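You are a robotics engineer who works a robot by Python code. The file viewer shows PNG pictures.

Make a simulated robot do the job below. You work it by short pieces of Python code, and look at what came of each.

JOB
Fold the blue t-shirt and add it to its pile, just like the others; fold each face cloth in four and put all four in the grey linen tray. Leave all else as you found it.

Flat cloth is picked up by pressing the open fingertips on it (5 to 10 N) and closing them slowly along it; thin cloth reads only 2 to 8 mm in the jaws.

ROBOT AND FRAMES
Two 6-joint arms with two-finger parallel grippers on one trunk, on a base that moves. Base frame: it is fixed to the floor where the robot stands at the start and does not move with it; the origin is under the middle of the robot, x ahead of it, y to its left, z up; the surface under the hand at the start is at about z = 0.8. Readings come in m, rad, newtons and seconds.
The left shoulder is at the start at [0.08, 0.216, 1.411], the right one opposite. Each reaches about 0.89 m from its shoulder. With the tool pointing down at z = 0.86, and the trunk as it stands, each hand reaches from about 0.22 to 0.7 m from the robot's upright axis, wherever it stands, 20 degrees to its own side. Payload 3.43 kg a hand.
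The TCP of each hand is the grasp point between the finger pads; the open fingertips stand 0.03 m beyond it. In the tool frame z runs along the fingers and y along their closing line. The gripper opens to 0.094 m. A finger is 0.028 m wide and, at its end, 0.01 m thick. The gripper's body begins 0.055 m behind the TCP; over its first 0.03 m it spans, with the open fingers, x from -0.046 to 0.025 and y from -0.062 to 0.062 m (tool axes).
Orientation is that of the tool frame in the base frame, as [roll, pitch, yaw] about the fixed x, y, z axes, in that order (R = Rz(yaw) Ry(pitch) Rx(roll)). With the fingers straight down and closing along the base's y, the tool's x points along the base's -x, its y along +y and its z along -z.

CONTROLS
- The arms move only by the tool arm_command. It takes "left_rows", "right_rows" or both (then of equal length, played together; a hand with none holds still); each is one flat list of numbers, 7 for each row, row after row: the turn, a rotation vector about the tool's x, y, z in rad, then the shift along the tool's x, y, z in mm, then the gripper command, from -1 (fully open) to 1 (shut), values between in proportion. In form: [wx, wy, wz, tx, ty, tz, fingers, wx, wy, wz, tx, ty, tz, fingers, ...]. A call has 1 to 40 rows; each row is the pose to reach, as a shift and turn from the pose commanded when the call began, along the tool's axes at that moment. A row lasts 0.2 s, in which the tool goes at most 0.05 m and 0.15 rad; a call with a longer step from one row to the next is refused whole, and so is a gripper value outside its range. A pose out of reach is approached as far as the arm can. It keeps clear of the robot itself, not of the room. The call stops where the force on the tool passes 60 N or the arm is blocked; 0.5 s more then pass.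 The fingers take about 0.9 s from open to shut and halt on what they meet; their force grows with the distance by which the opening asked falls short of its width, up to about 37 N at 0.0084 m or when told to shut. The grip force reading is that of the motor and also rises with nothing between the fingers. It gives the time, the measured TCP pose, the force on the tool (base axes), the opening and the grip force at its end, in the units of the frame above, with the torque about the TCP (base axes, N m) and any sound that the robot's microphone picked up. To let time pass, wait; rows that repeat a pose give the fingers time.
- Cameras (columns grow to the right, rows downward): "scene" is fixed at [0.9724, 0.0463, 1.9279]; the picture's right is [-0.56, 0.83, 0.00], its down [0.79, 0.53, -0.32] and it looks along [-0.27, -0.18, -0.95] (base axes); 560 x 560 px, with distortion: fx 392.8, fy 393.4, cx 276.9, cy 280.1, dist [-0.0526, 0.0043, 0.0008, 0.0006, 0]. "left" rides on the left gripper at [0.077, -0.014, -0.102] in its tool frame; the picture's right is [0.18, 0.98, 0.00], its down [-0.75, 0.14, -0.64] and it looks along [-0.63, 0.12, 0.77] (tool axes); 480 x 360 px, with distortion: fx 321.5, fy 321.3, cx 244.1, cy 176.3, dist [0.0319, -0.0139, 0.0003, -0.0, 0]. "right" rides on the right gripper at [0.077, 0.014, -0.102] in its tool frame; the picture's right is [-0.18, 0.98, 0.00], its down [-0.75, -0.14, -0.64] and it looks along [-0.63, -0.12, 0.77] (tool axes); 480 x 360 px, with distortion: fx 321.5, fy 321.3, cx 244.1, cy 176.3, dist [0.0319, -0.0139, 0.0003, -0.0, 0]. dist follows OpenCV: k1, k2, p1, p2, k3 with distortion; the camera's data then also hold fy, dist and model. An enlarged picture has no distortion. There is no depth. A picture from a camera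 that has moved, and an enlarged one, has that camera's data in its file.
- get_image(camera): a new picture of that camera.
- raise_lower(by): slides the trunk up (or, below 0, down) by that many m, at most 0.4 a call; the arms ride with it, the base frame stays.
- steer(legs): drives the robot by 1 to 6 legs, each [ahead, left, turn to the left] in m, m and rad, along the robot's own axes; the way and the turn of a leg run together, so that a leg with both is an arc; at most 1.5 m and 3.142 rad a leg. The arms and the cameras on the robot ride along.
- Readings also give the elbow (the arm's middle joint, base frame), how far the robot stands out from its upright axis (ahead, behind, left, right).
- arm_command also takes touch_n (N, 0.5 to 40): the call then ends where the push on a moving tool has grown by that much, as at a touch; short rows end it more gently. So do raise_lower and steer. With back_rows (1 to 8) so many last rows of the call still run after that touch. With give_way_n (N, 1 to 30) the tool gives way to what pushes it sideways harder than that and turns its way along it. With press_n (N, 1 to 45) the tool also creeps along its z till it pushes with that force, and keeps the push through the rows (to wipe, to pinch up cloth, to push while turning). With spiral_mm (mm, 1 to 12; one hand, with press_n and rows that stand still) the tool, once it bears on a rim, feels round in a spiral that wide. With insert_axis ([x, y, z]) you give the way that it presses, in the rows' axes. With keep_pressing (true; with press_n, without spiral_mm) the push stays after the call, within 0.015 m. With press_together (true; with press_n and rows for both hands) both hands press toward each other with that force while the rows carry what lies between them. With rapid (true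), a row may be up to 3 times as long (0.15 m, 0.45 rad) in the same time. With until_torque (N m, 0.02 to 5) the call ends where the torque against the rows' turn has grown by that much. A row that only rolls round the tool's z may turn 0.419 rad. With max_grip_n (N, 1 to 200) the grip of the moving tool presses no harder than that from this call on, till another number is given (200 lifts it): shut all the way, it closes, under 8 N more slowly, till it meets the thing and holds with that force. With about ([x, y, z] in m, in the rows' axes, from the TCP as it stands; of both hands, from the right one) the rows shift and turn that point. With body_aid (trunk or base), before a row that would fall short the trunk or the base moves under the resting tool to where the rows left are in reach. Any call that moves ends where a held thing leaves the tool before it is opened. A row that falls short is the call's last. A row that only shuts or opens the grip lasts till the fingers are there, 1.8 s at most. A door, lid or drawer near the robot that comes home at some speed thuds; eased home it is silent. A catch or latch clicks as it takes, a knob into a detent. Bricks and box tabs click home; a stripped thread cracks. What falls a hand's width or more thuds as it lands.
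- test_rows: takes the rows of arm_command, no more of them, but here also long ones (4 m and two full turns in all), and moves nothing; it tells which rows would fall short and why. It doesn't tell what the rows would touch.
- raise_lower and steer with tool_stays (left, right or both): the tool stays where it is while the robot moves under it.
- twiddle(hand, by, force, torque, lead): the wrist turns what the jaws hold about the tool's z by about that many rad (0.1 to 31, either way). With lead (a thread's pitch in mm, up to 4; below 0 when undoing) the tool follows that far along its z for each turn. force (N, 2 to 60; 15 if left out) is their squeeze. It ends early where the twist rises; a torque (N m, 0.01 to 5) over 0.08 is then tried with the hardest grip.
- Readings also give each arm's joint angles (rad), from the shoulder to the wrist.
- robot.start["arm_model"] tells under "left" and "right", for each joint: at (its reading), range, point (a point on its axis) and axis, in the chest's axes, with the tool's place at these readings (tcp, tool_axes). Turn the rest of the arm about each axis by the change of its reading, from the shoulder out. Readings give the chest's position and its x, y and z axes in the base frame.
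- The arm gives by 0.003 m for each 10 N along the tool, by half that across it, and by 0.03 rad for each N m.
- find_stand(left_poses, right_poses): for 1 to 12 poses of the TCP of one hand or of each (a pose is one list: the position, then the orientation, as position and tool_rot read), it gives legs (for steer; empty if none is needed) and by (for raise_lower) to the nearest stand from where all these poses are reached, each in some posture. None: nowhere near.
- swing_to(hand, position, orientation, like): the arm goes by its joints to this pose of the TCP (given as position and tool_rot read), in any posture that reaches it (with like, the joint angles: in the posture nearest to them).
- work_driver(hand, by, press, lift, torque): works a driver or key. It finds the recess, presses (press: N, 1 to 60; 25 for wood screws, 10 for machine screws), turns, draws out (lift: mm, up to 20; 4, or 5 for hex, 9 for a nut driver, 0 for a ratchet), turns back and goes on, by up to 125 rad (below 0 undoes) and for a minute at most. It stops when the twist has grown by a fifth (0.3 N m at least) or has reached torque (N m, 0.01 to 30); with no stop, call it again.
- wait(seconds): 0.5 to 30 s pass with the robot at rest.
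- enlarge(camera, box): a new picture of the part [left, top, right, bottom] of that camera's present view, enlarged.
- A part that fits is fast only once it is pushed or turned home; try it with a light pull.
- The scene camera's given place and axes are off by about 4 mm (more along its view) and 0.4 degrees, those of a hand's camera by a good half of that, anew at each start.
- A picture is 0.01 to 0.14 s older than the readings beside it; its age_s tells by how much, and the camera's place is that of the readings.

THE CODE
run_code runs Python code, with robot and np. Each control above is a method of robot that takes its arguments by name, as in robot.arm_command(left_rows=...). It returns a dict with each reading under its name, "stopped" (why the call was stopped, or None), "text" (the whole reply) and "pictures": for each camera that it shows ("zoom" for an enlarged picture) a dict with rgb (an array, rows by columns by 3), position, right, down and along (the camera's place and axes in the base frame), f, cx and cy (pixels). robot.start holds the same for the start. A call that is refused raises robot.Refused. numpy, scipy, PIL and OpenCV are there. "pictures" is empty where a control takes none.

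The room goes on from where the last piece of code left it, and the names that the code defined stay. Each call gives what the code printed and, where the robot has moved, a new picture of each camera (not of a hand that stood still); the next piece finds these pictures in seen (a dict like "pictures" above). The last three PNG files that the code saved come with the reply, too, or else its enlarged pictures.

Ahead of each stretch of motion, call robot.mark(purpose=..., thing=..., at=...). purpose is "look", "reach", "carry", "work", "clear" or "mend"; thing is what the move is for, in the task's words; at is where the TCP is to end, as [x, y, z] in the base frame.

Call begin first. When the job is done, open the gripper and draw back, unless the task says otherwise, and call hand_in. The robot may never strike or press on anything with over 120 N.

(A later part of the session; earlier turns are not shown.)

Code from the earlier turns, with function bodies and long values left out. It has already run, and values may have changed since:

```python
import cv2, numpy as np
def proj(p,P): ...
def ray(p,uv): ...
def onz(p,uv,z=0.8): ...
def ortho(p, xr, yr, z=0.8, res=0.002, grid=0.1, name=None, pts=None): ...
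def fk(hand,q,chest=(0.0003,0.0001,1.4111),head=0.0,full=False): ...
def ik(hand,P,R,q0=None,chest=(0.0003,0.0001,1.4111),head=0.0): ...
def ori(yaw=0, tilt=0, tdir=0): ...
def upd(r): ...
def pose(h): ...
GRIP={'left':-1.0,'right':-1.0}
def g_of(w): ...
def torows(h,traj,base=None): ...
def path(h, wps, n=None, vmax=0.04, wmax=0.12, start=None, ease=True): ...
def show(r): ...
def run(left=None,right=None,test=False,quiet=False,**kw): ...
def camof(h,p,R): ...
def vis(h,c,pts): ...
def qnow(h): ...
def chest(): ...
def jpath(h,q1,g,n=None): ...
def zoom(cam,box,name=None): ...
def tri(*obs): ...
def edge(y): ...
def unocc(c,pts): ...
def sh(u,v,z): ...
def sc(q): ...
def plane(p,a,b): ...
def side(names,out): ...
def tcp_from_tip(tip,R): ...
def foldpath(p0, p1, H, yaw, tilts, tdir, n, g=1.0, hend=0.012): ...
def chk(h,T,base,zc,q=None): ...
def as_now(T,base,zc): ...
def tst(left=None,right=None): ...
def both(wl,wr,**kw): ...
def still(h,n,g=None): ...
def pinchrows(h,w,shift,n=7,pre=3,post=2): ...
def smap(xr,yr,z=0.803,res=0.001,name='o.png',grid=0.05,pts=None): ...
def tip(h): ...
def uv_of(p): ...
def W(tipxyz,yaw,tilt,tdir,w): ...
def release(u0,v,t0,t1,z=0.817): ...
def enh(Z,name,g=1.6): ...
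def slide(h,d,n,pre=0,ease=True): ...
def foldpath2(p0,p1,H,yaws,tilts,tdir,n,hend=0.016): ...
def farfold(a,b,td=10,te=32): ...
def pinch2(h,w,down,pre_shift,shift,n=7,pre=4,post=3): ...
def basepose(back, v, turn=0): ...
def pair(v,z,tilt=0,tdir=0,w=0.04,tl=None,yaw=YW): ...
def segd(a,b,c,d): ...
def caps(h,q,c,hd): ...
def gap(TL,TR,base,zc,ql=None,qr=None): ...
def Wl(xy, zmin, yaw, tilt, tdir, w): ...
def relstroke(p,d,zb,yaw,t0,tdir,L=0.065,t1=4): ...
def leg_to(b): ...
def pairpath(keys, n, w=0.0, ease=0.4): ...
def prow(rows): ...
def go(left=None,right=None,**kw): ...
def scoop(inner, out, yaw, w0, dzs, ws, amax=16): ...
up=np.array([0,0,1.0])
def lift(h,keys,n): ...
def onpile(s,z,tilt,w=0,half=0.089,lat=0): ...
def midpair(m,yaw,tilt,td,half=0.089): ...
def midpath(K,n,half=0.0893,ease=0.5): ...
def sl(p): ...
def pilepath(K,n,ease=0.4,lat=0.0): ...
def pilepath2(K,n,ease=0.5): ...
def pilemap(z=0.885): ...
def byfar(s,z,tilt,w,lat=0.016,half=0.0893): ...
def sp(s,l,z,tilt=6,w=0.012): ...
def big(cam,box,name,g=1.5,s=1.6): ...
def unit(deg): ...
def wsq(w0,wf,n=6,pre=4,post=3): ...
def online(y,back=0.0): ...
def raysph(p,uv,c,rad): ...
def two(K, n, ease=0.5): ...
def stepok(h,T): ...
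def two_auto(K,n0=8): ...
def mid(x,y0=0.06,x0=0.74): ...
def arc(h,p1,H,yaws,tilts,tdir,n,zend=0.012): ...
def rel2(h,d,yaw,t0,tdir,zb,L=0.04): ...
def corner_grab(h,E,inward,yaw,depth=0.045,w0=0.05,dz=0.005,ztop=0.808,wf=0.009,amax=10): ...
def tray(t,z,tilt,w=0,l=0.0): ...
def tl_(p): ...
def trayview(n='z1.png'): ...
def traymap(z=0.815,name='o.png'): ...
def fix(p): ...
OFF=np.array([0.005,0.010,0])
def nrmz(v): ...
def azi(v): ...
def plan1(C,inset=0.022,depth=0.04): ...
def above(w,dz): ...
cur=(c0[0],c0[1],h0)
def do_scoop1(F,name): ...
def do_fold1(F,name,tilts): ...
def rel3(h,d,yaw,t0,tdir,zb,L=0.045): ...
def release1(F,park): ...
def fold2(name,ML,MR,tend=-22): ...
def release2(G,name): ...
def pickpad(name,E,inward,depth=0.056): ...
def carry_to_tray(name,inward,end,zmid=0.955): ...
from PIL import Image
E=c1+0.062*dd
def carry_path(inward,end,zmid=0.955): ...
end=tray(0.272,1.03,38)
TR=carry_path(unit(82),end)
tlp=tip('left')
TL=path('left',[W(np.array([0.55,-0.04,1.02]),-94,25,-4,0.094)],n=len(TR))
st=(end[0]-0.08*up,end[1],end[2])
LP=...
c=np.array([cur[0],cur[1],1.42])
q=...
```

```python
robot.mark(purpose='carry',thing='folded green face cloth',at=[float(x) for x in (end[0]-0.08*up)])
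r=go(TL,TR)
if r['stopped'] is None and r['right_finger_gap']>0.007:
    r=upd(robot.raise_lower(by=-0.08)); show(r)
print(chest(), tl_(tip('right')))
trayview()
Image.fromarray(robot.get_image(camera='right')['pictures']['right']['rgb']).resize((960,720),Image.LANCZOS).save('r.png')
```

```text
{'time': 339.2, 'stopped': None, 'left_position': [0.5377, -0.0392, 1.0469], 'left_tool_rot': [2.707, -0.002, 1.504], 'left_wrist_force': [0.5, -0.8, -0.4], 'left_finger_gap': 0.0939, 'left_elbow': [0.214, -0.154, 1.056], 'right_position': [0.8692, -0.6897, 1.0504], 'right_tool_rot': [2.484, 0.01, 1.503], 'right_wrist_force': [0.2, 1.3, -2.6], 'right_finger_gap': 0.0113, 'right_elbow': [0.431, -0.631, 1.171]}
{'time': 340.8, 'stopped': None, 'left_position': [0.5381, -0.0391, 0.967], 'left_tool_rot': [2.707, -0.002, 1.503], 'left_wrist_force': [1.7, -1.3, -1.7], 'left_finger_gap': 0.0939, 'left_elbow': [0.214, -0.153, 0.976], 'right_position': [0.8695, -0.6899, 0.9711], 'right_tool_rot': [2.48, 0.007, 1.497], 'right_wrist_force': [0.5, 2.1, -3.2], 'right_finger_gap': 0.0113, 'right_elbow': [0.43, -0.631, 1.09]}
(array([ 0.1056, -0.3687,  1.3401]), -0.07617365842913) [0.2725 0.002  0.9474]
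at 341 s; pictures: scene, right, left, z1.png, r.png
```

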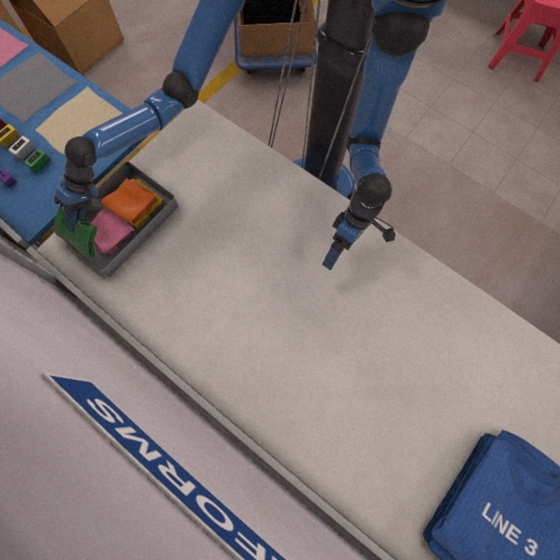

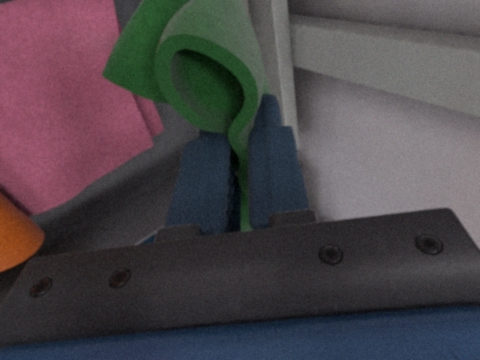

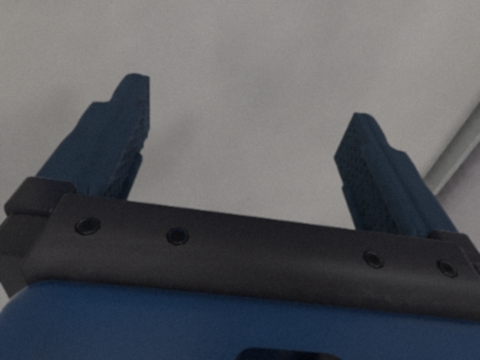

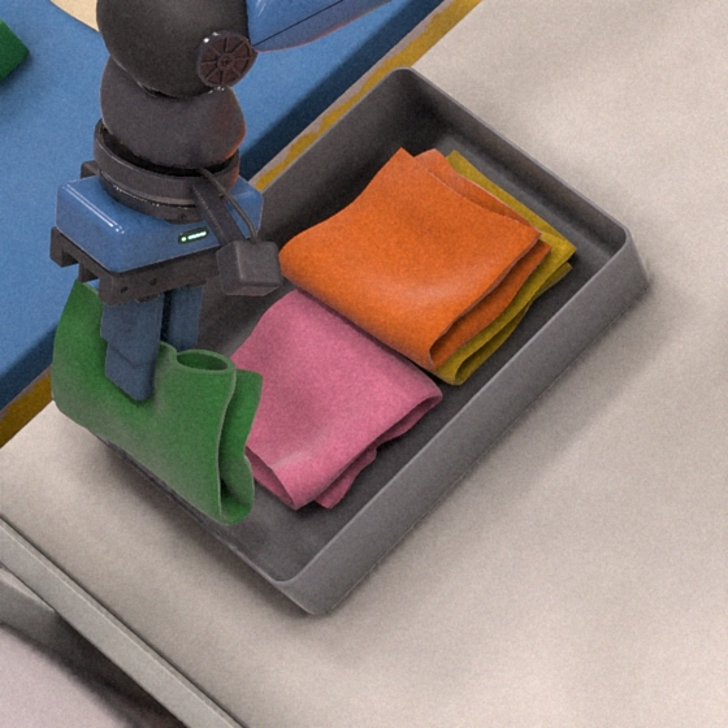

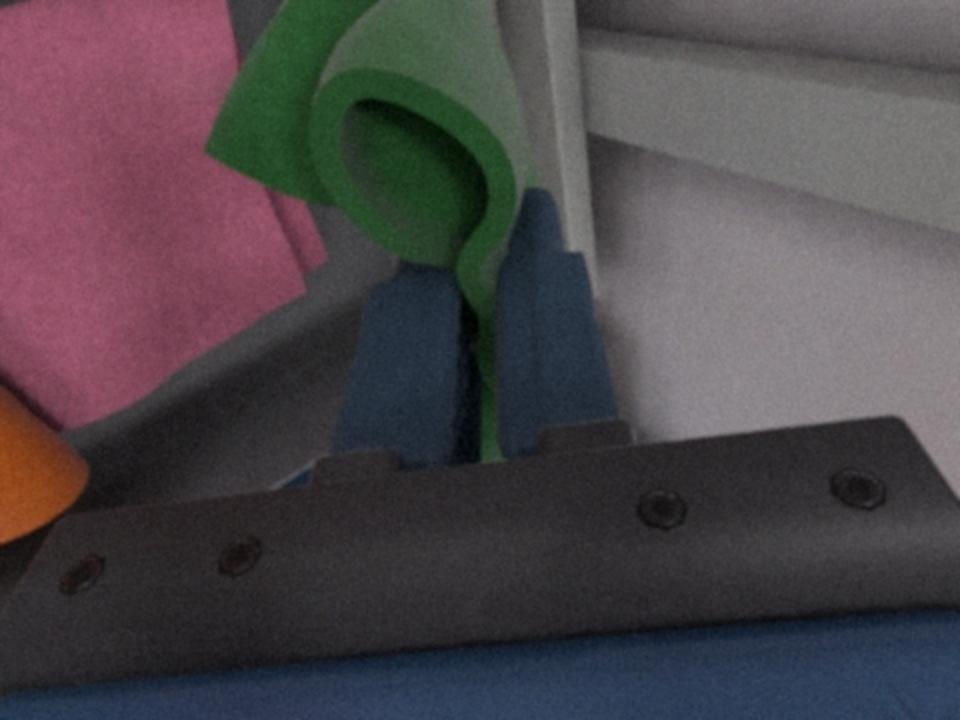

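```python
Z=robot.enlarge(camera='scene',box=[45,150,195,300])['pictures']['zoom']
print(Z['rgb'].shape)
s=Z['rgb'].shape[0]/728
for nm,px in [('corner L',(232,524)),('corner R',(57,408)),('mid',(140,462)),('tip',(135,398))]:
    print(nm,[tl_(onz(Z,(px[0]*s,px[1]*s),z)+OFF) for z in (0.865,0.88,0.895,0.947)])
for nm,px in [('rim far L',(283,582)),('rim far R',(55,392))]:
    print(nm,tl_(onz(Z,(px[0]*s,px[1]*s),0.86)+OFF))
for nm,px,z in [('pink',(297,508),0.83),('pink',(193,400),0.825),('pink',(188,423),0.812),('pink',(328,506),0.812),('pink',(441,395),0.82),('pink',(295,292),0.82),('or',(432,367),0.845),('or',(277,258),0.845)]:
    print(nm,tl_(onz(Z,(px[0]*s,px[1]*s),z)+OFF))
```

```text
(560, 560, 3)
corner L [array([0.3056, 0.057 , 0.865 ]), array([0.3056, 0.0669, 0.88  ]), array([0.3056, 0.0767, 0.895 ]), array([0.3056, 0.1108, 0.947 ])]
corner R [array([ 0.3192, -0.0897,  0.865 ]), array([ 0.319 , -0.0778,  0.88  ]), array([ 0.3189, -0.0659,  0.895 ]), array([ 0.3182, -0.0246,  0.947 ])]
mid [array([ 0.3122, -0.0198,  0.865 ]), array([ 0.3121, -0.0089,  0.88  ]), array([0.312, 0.002, 0.895]), array([0.3117, 0.0399, 0.947 ])]
tip [array([ 0.2837, -0.0558,  0.865 ]), array([ 0.2841, -0.0444,  0.88  ]), array([ 0.2844, -0.033 ,  0.895 ]), array([0.2854, 0.0067, 0.947 ])]
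rim far L [0.3129 0.1073 0.86  ]
rim far R [ 0.3125 -0.1034  0.86  ]
pink [0.2719 0.0589 0.83  ]
pink [ 0.2602 -0.0549  0.825 ]
pink [ 0.2734 -0.0545  0.812 ]
pink [0.2578 0.0626 0.812 ]
pink [0.1555 0.0689 0.82  ]
pink [ 0.1614 -0.0642  0.82  ]
or [0.148  0.0653 0.845 ]
or [ 0.1542 -0.0739  0.845 ]
at 341 s; pictures: 539_zoom.png
```

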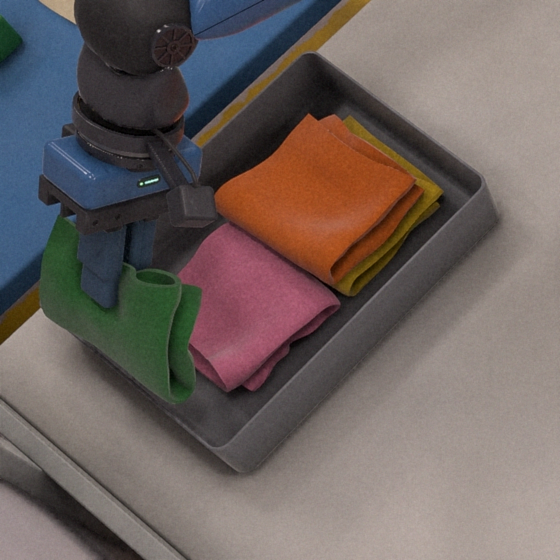

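```python
LP=path('right',[tray(0.251,0.934,38,0,0.002),tray(0.246,0.898,36,0,0.002),tray(0.228,0.874,27,0,0.002),tray(0.217,0.853,19,0,0.002),tray(0.214,0.842,16,0,0.002)],vmax=0.02,wmax=0.09)
print(len(LP))
robot.mark(purpose='carry',thing='folded green face cloth',at=[float(x) for x in LP[-1][0]])
r=go(None,LP)
print(tl_(tip('right')))
trayview()
Image.fromarray(np.clip(robot.get_image(camera='right')['pictures']['right']['rgb'].astype(float)*1.5,0,255).astype('uint8')).resize((960,720),Image.LANCZOS).save('r.png')
```

```text
9
{'time': 343.1, 'stopped': None, 'left_position': [0.5378, -0.0393, 0.9665], 'left_tool_rot': [2.707, -0.002, 1.504], 'left_wrist_force': [-0.6, -1.2, -0.2], 'left_finger_gap': 0.0939, 'left_elbow': [0.213, -0.154, 0.976], 'right_position': [0.8211, -0.6858, 0.8705], 'right_tool_rot': [2.857, -0.002, 1.494], 'right_wrist_force': [-0.3, 0.0, -1.0], 'right_finger_gap': 0.0109, 'right_elbow': [0.451, -0.634, 1.115]}
[0.2139 0.0027 0.8417]
at 343 s; pictures: scene, right, z1.png, r.png
```

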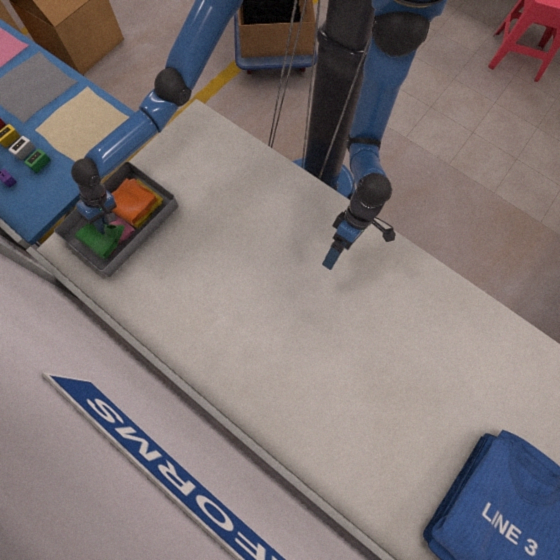

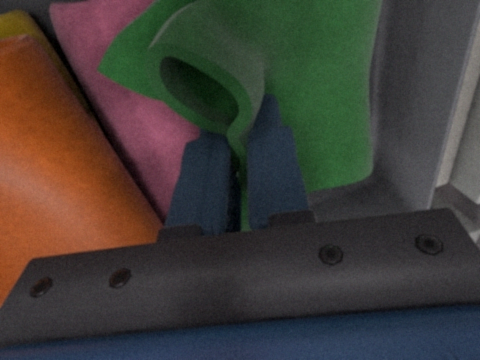

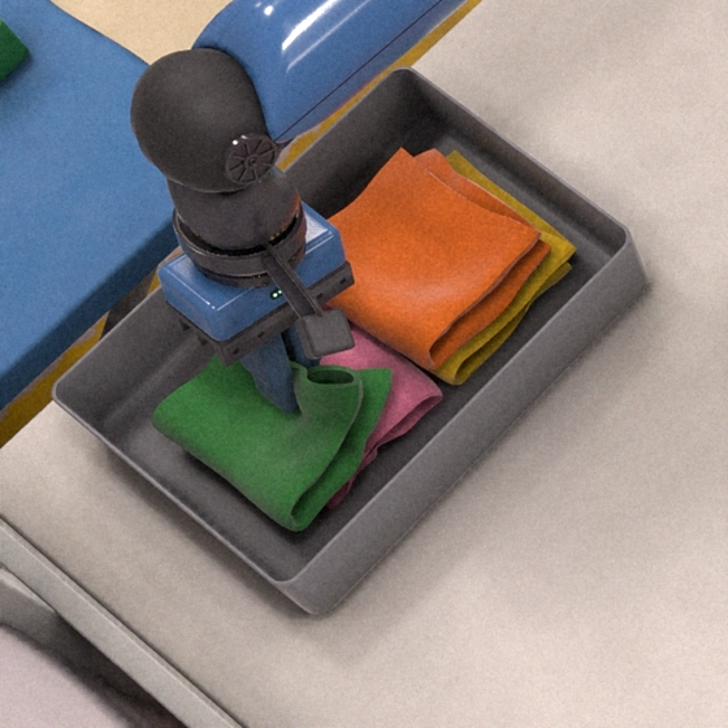

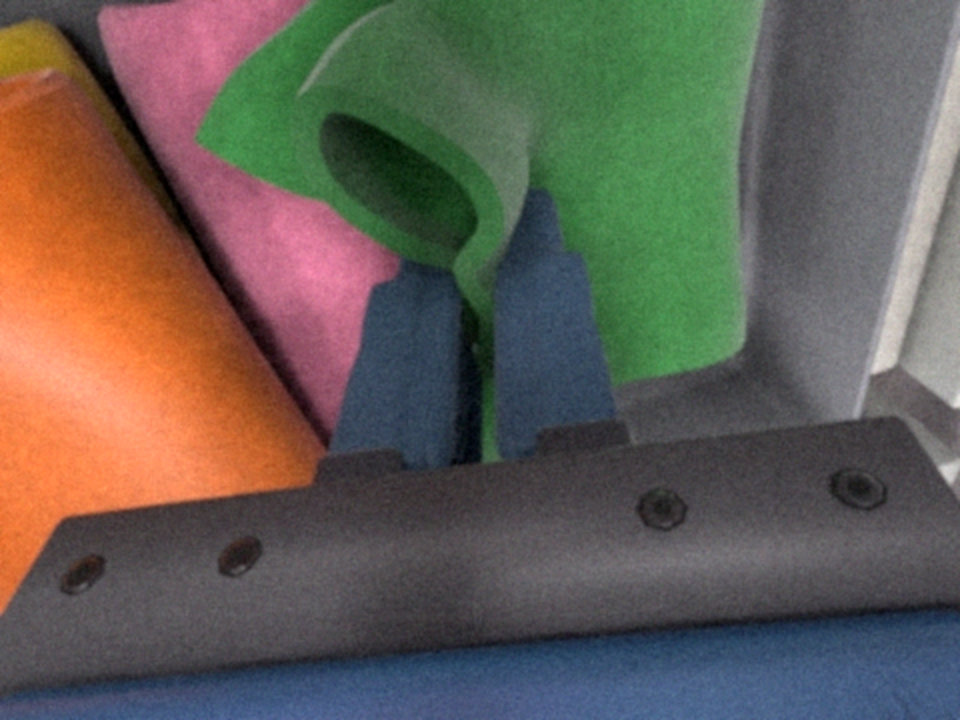

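```python
RL=[tray(0.213,0.843,16,0.024,0.002),tray(0.211,0.846,16,0.038,0.002),tray(0.209,0.852,16,0.044,0.002)]
RL=RL+path('right',[tray(0.207,0.885,18,0.046,0.002),tray(0.19,0.945,26,0.06,0.004)],vmax=0.022,start=RL[-1])
robot.mark(purpose='clear',thing='folded green face cloth',at=[float(x) for x in RL[-1][0]])
r=go(None,RL)
trayview()
Image.fromarray(np.clip(robot.get_image(camera='right')['pictures']['right']['rgb'].astype(float)*1.5,0,255).astype('uint8')).resize((960,720),Image.LANCZOS).save('r.png')
```

```text
{'time': 345.6, 'stopped': None, 'left_position': [0.538, -0.0393, 0.9664], 'left_tool_rot': [2.709, -0.002, 1.503], 'left_wrist_force': [-0.6, -1.2, -0.2], 'left_finger_gap': 0.0939, 'left_elbow': [0.214, -0.154, 0.976], 'right_position': [0.793, -0.6825, 0.9712], 'right_tool_rot': [2.695, -0.002, 1.496], 'right_wrist_force': [0.4, 0.9, -3.2], 'right_finger_gap': 0.0605, 'right_elbow': [0.402, -0.627, 1.063]}
at 346 s; pictures: scene, right, z1.png, r.png
```

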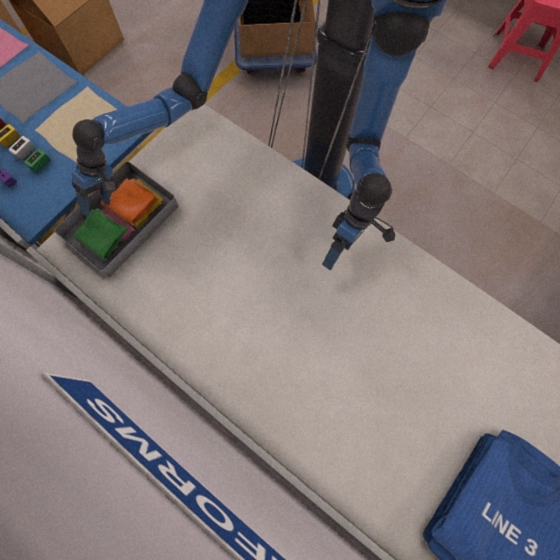

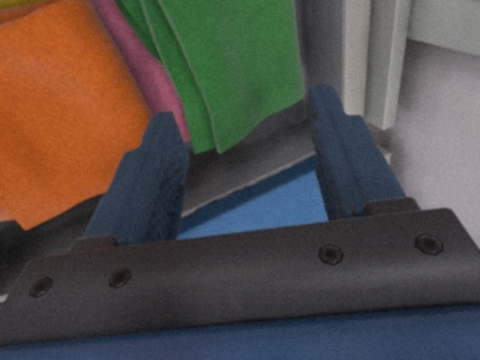

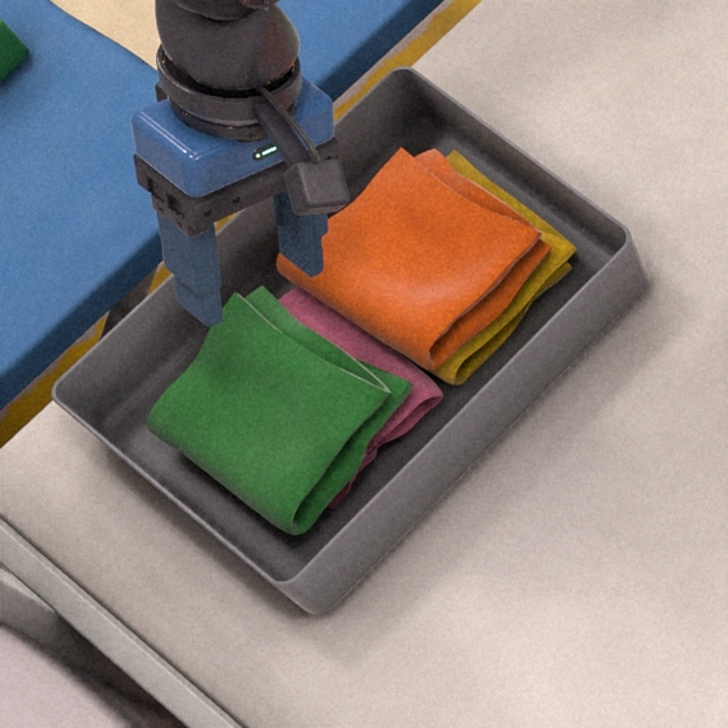

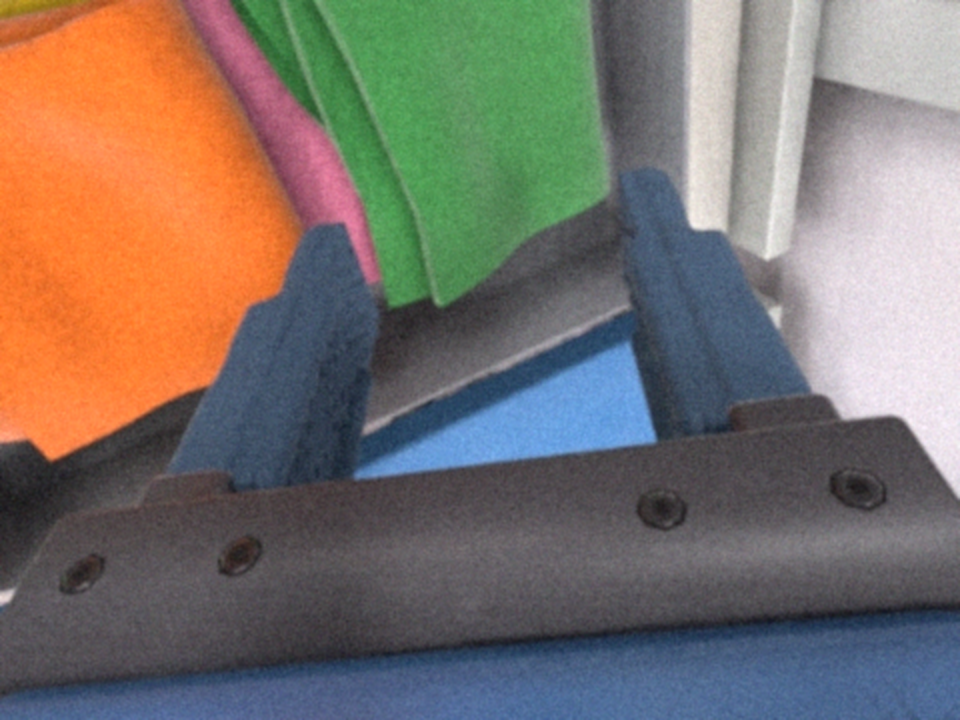

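```python
print(pose('right')[0],pose('left')[0],chest(),GRIP)
traymap(0.84,'o.png')
pilemap(0.878)
TR=path('right',[W(np.array([0.70,-0.63,0.985]),-94,30,-4,0.085),W(np.array([0.55,-0.55,0.97]),-94,30,-4,0.094)],vmax=0.04)
print(len(TR),tst(None,TR)); print(chk('right',TR,cur,1.34))
pl,Rl=pose('left'); print(gap([(pl,Rl,-1)]*len(TR),TR,cur,1.34))
```

```text
[ 0.793  -0.6825  0.9712] [ 0.538  -0.0393  0.9664] (array([ 0.1056, -0.3688,  1.3401]), -0.07617365842913) {'left': np.float64(-1.0), 'right': np.float64(-0.2765957446808509)}
10 every row is in reach
{'err': np.float64(0.0), 'elbow_z': np.float64(0.976), 'qmin': array([-0.26, -0.05,  1.5 , -0.13, -1.85,  1.51]), 'qmax': array([ 0.07,  0.55,  2.41,  0.03, -1.59,  1.75])}
[0.321 0.321 0.321 0.321 0.321 0.321 0.321 0.321 0.321 0.32 ]
at 346 s; pictures: scene, o.png, z1.png
```

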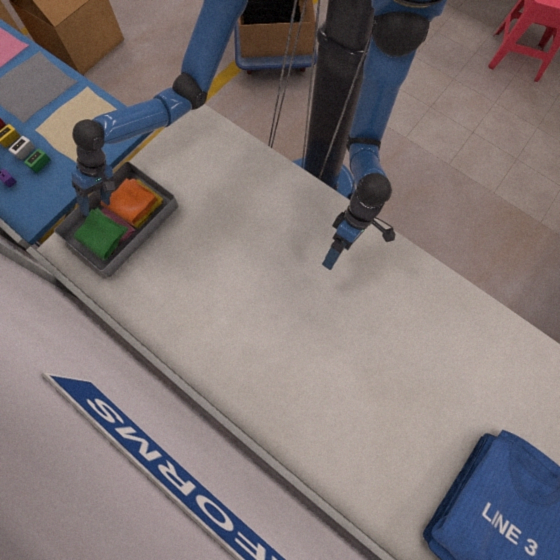

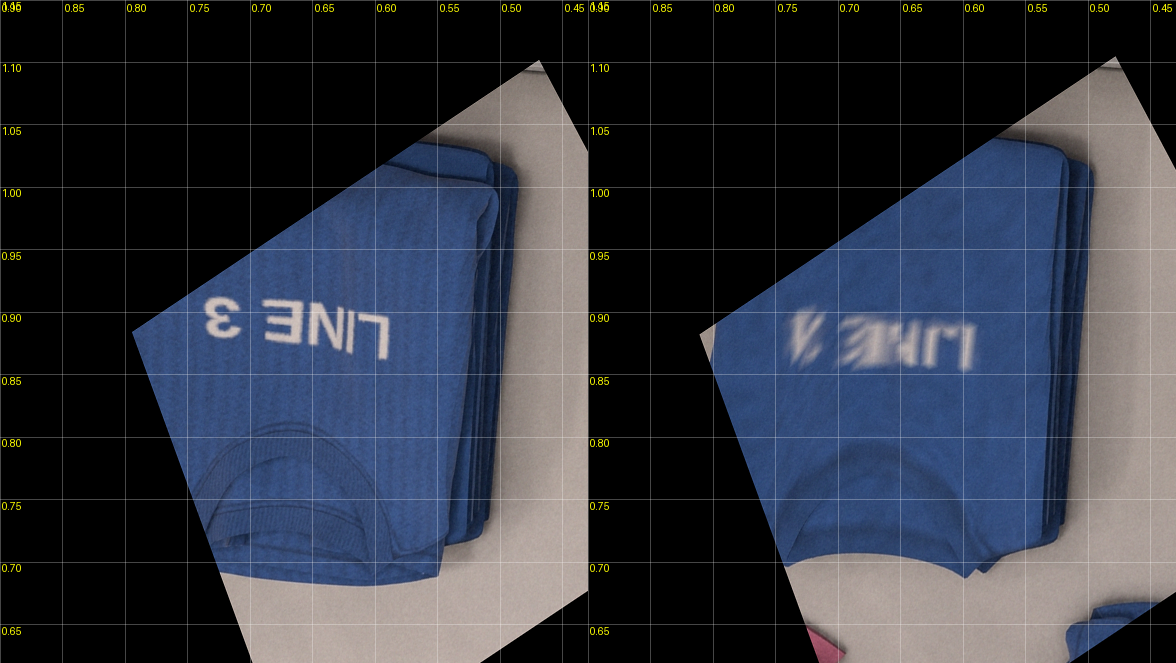

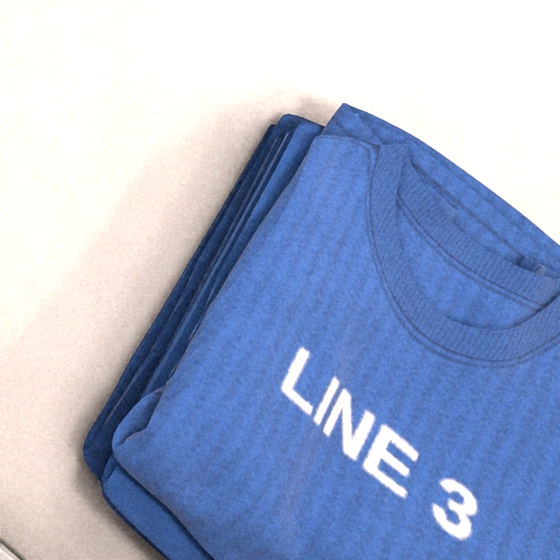

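```python
robot.mark(purpose='clear',thing='grey linen tray',at=[float(x) for x in TR[-1][0]])
r=go(None,TR)
trayview('z1.png'); traymap(0.84,'o.png')
Sn=robot.get_image(camera='scene')['pictures']['scene']['rgb']
S0=robot.start['pictures']['scene']['rgb']
Image.fromarray(np.hstack([S0,Sn])).resize((1680,840),Image.LANCZOS).save('s.png')
```

```text
{'time': 348.2, 'stopped': None, 'left_position': [0.538, -0.0394, 0.9664], 'left_tool_rot': [2.709, -0.002, 1.503], 'left_wrist_force': [1.1, -0.6, -1.2], 'left_finger_gap': 0.0939, 'left_elbow': [0.214, -0.154, 0.976], 'right_position': [0.5347, -0.5491, 0.9961], 'right_tool_rot': [2.611, 0.003, 1.501], 'right_wrist_force': [1.6, 0.9, -2.3], 'right_finger_gap': 0.0924, 'right_elbow': [0.183, -0.587, 0.976]}
at 348 s; pictures: scene, right, z1.png, o.png, s.png
```

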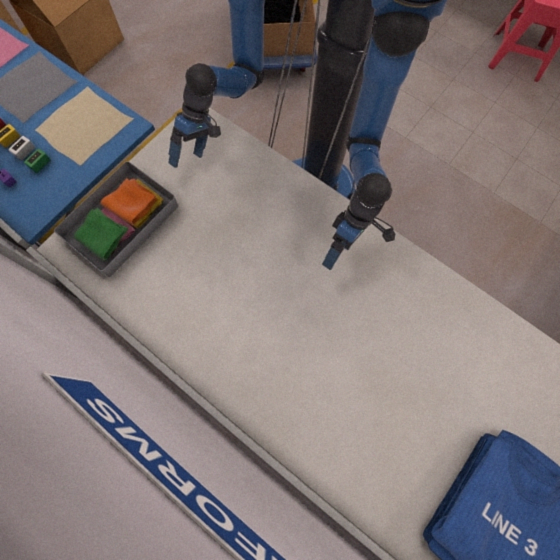

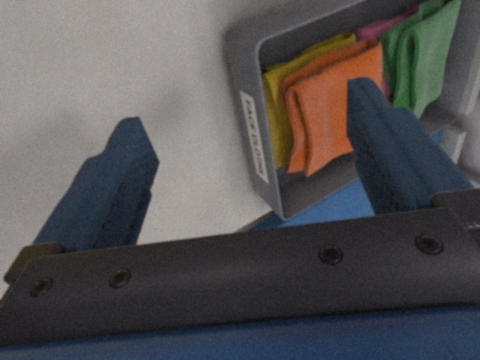

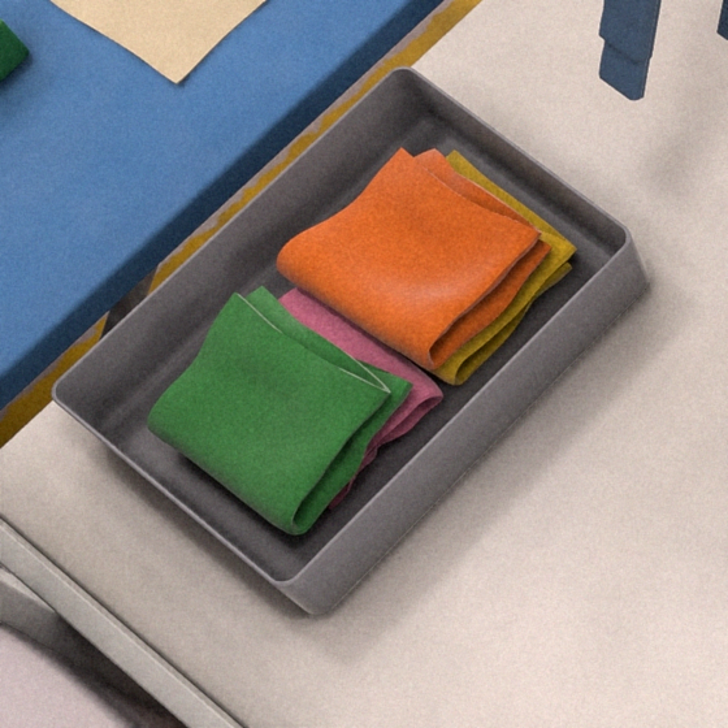

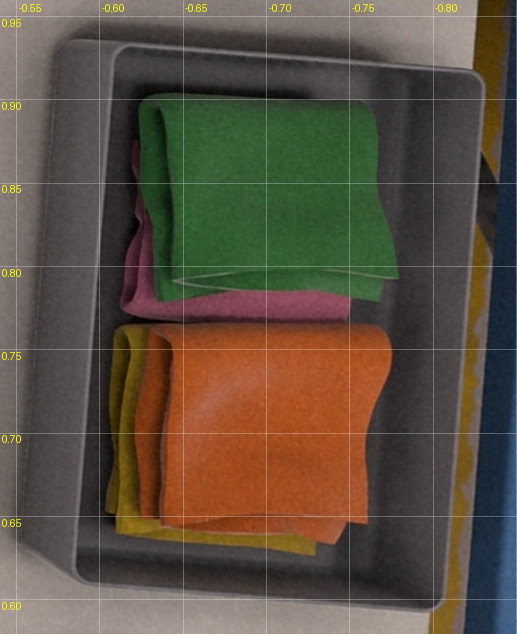

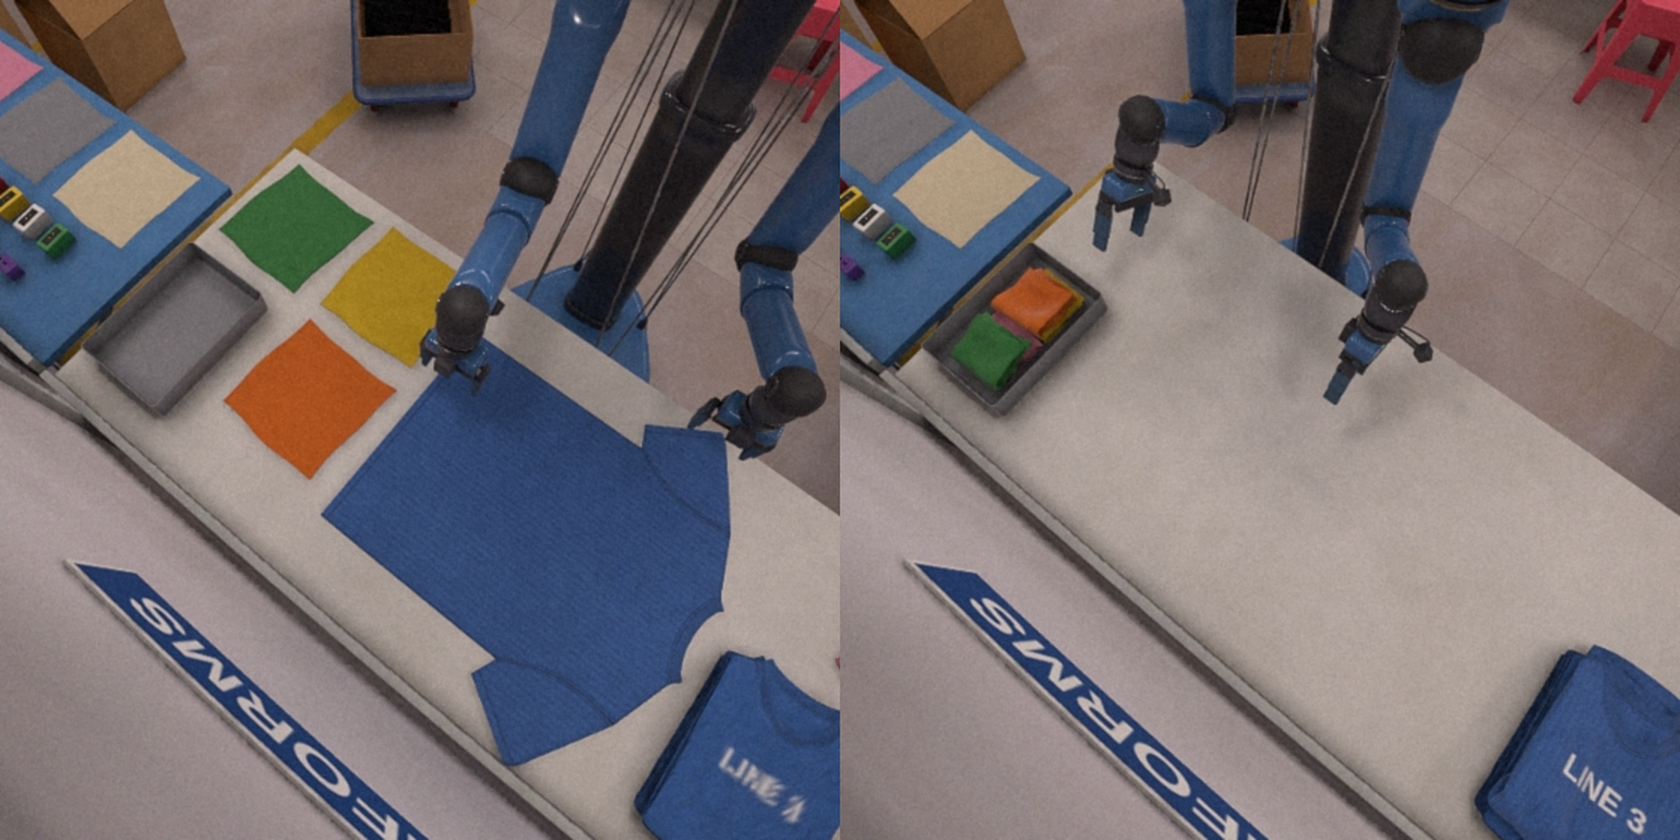

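Request:
hand_in()

```text
Handed in.
```

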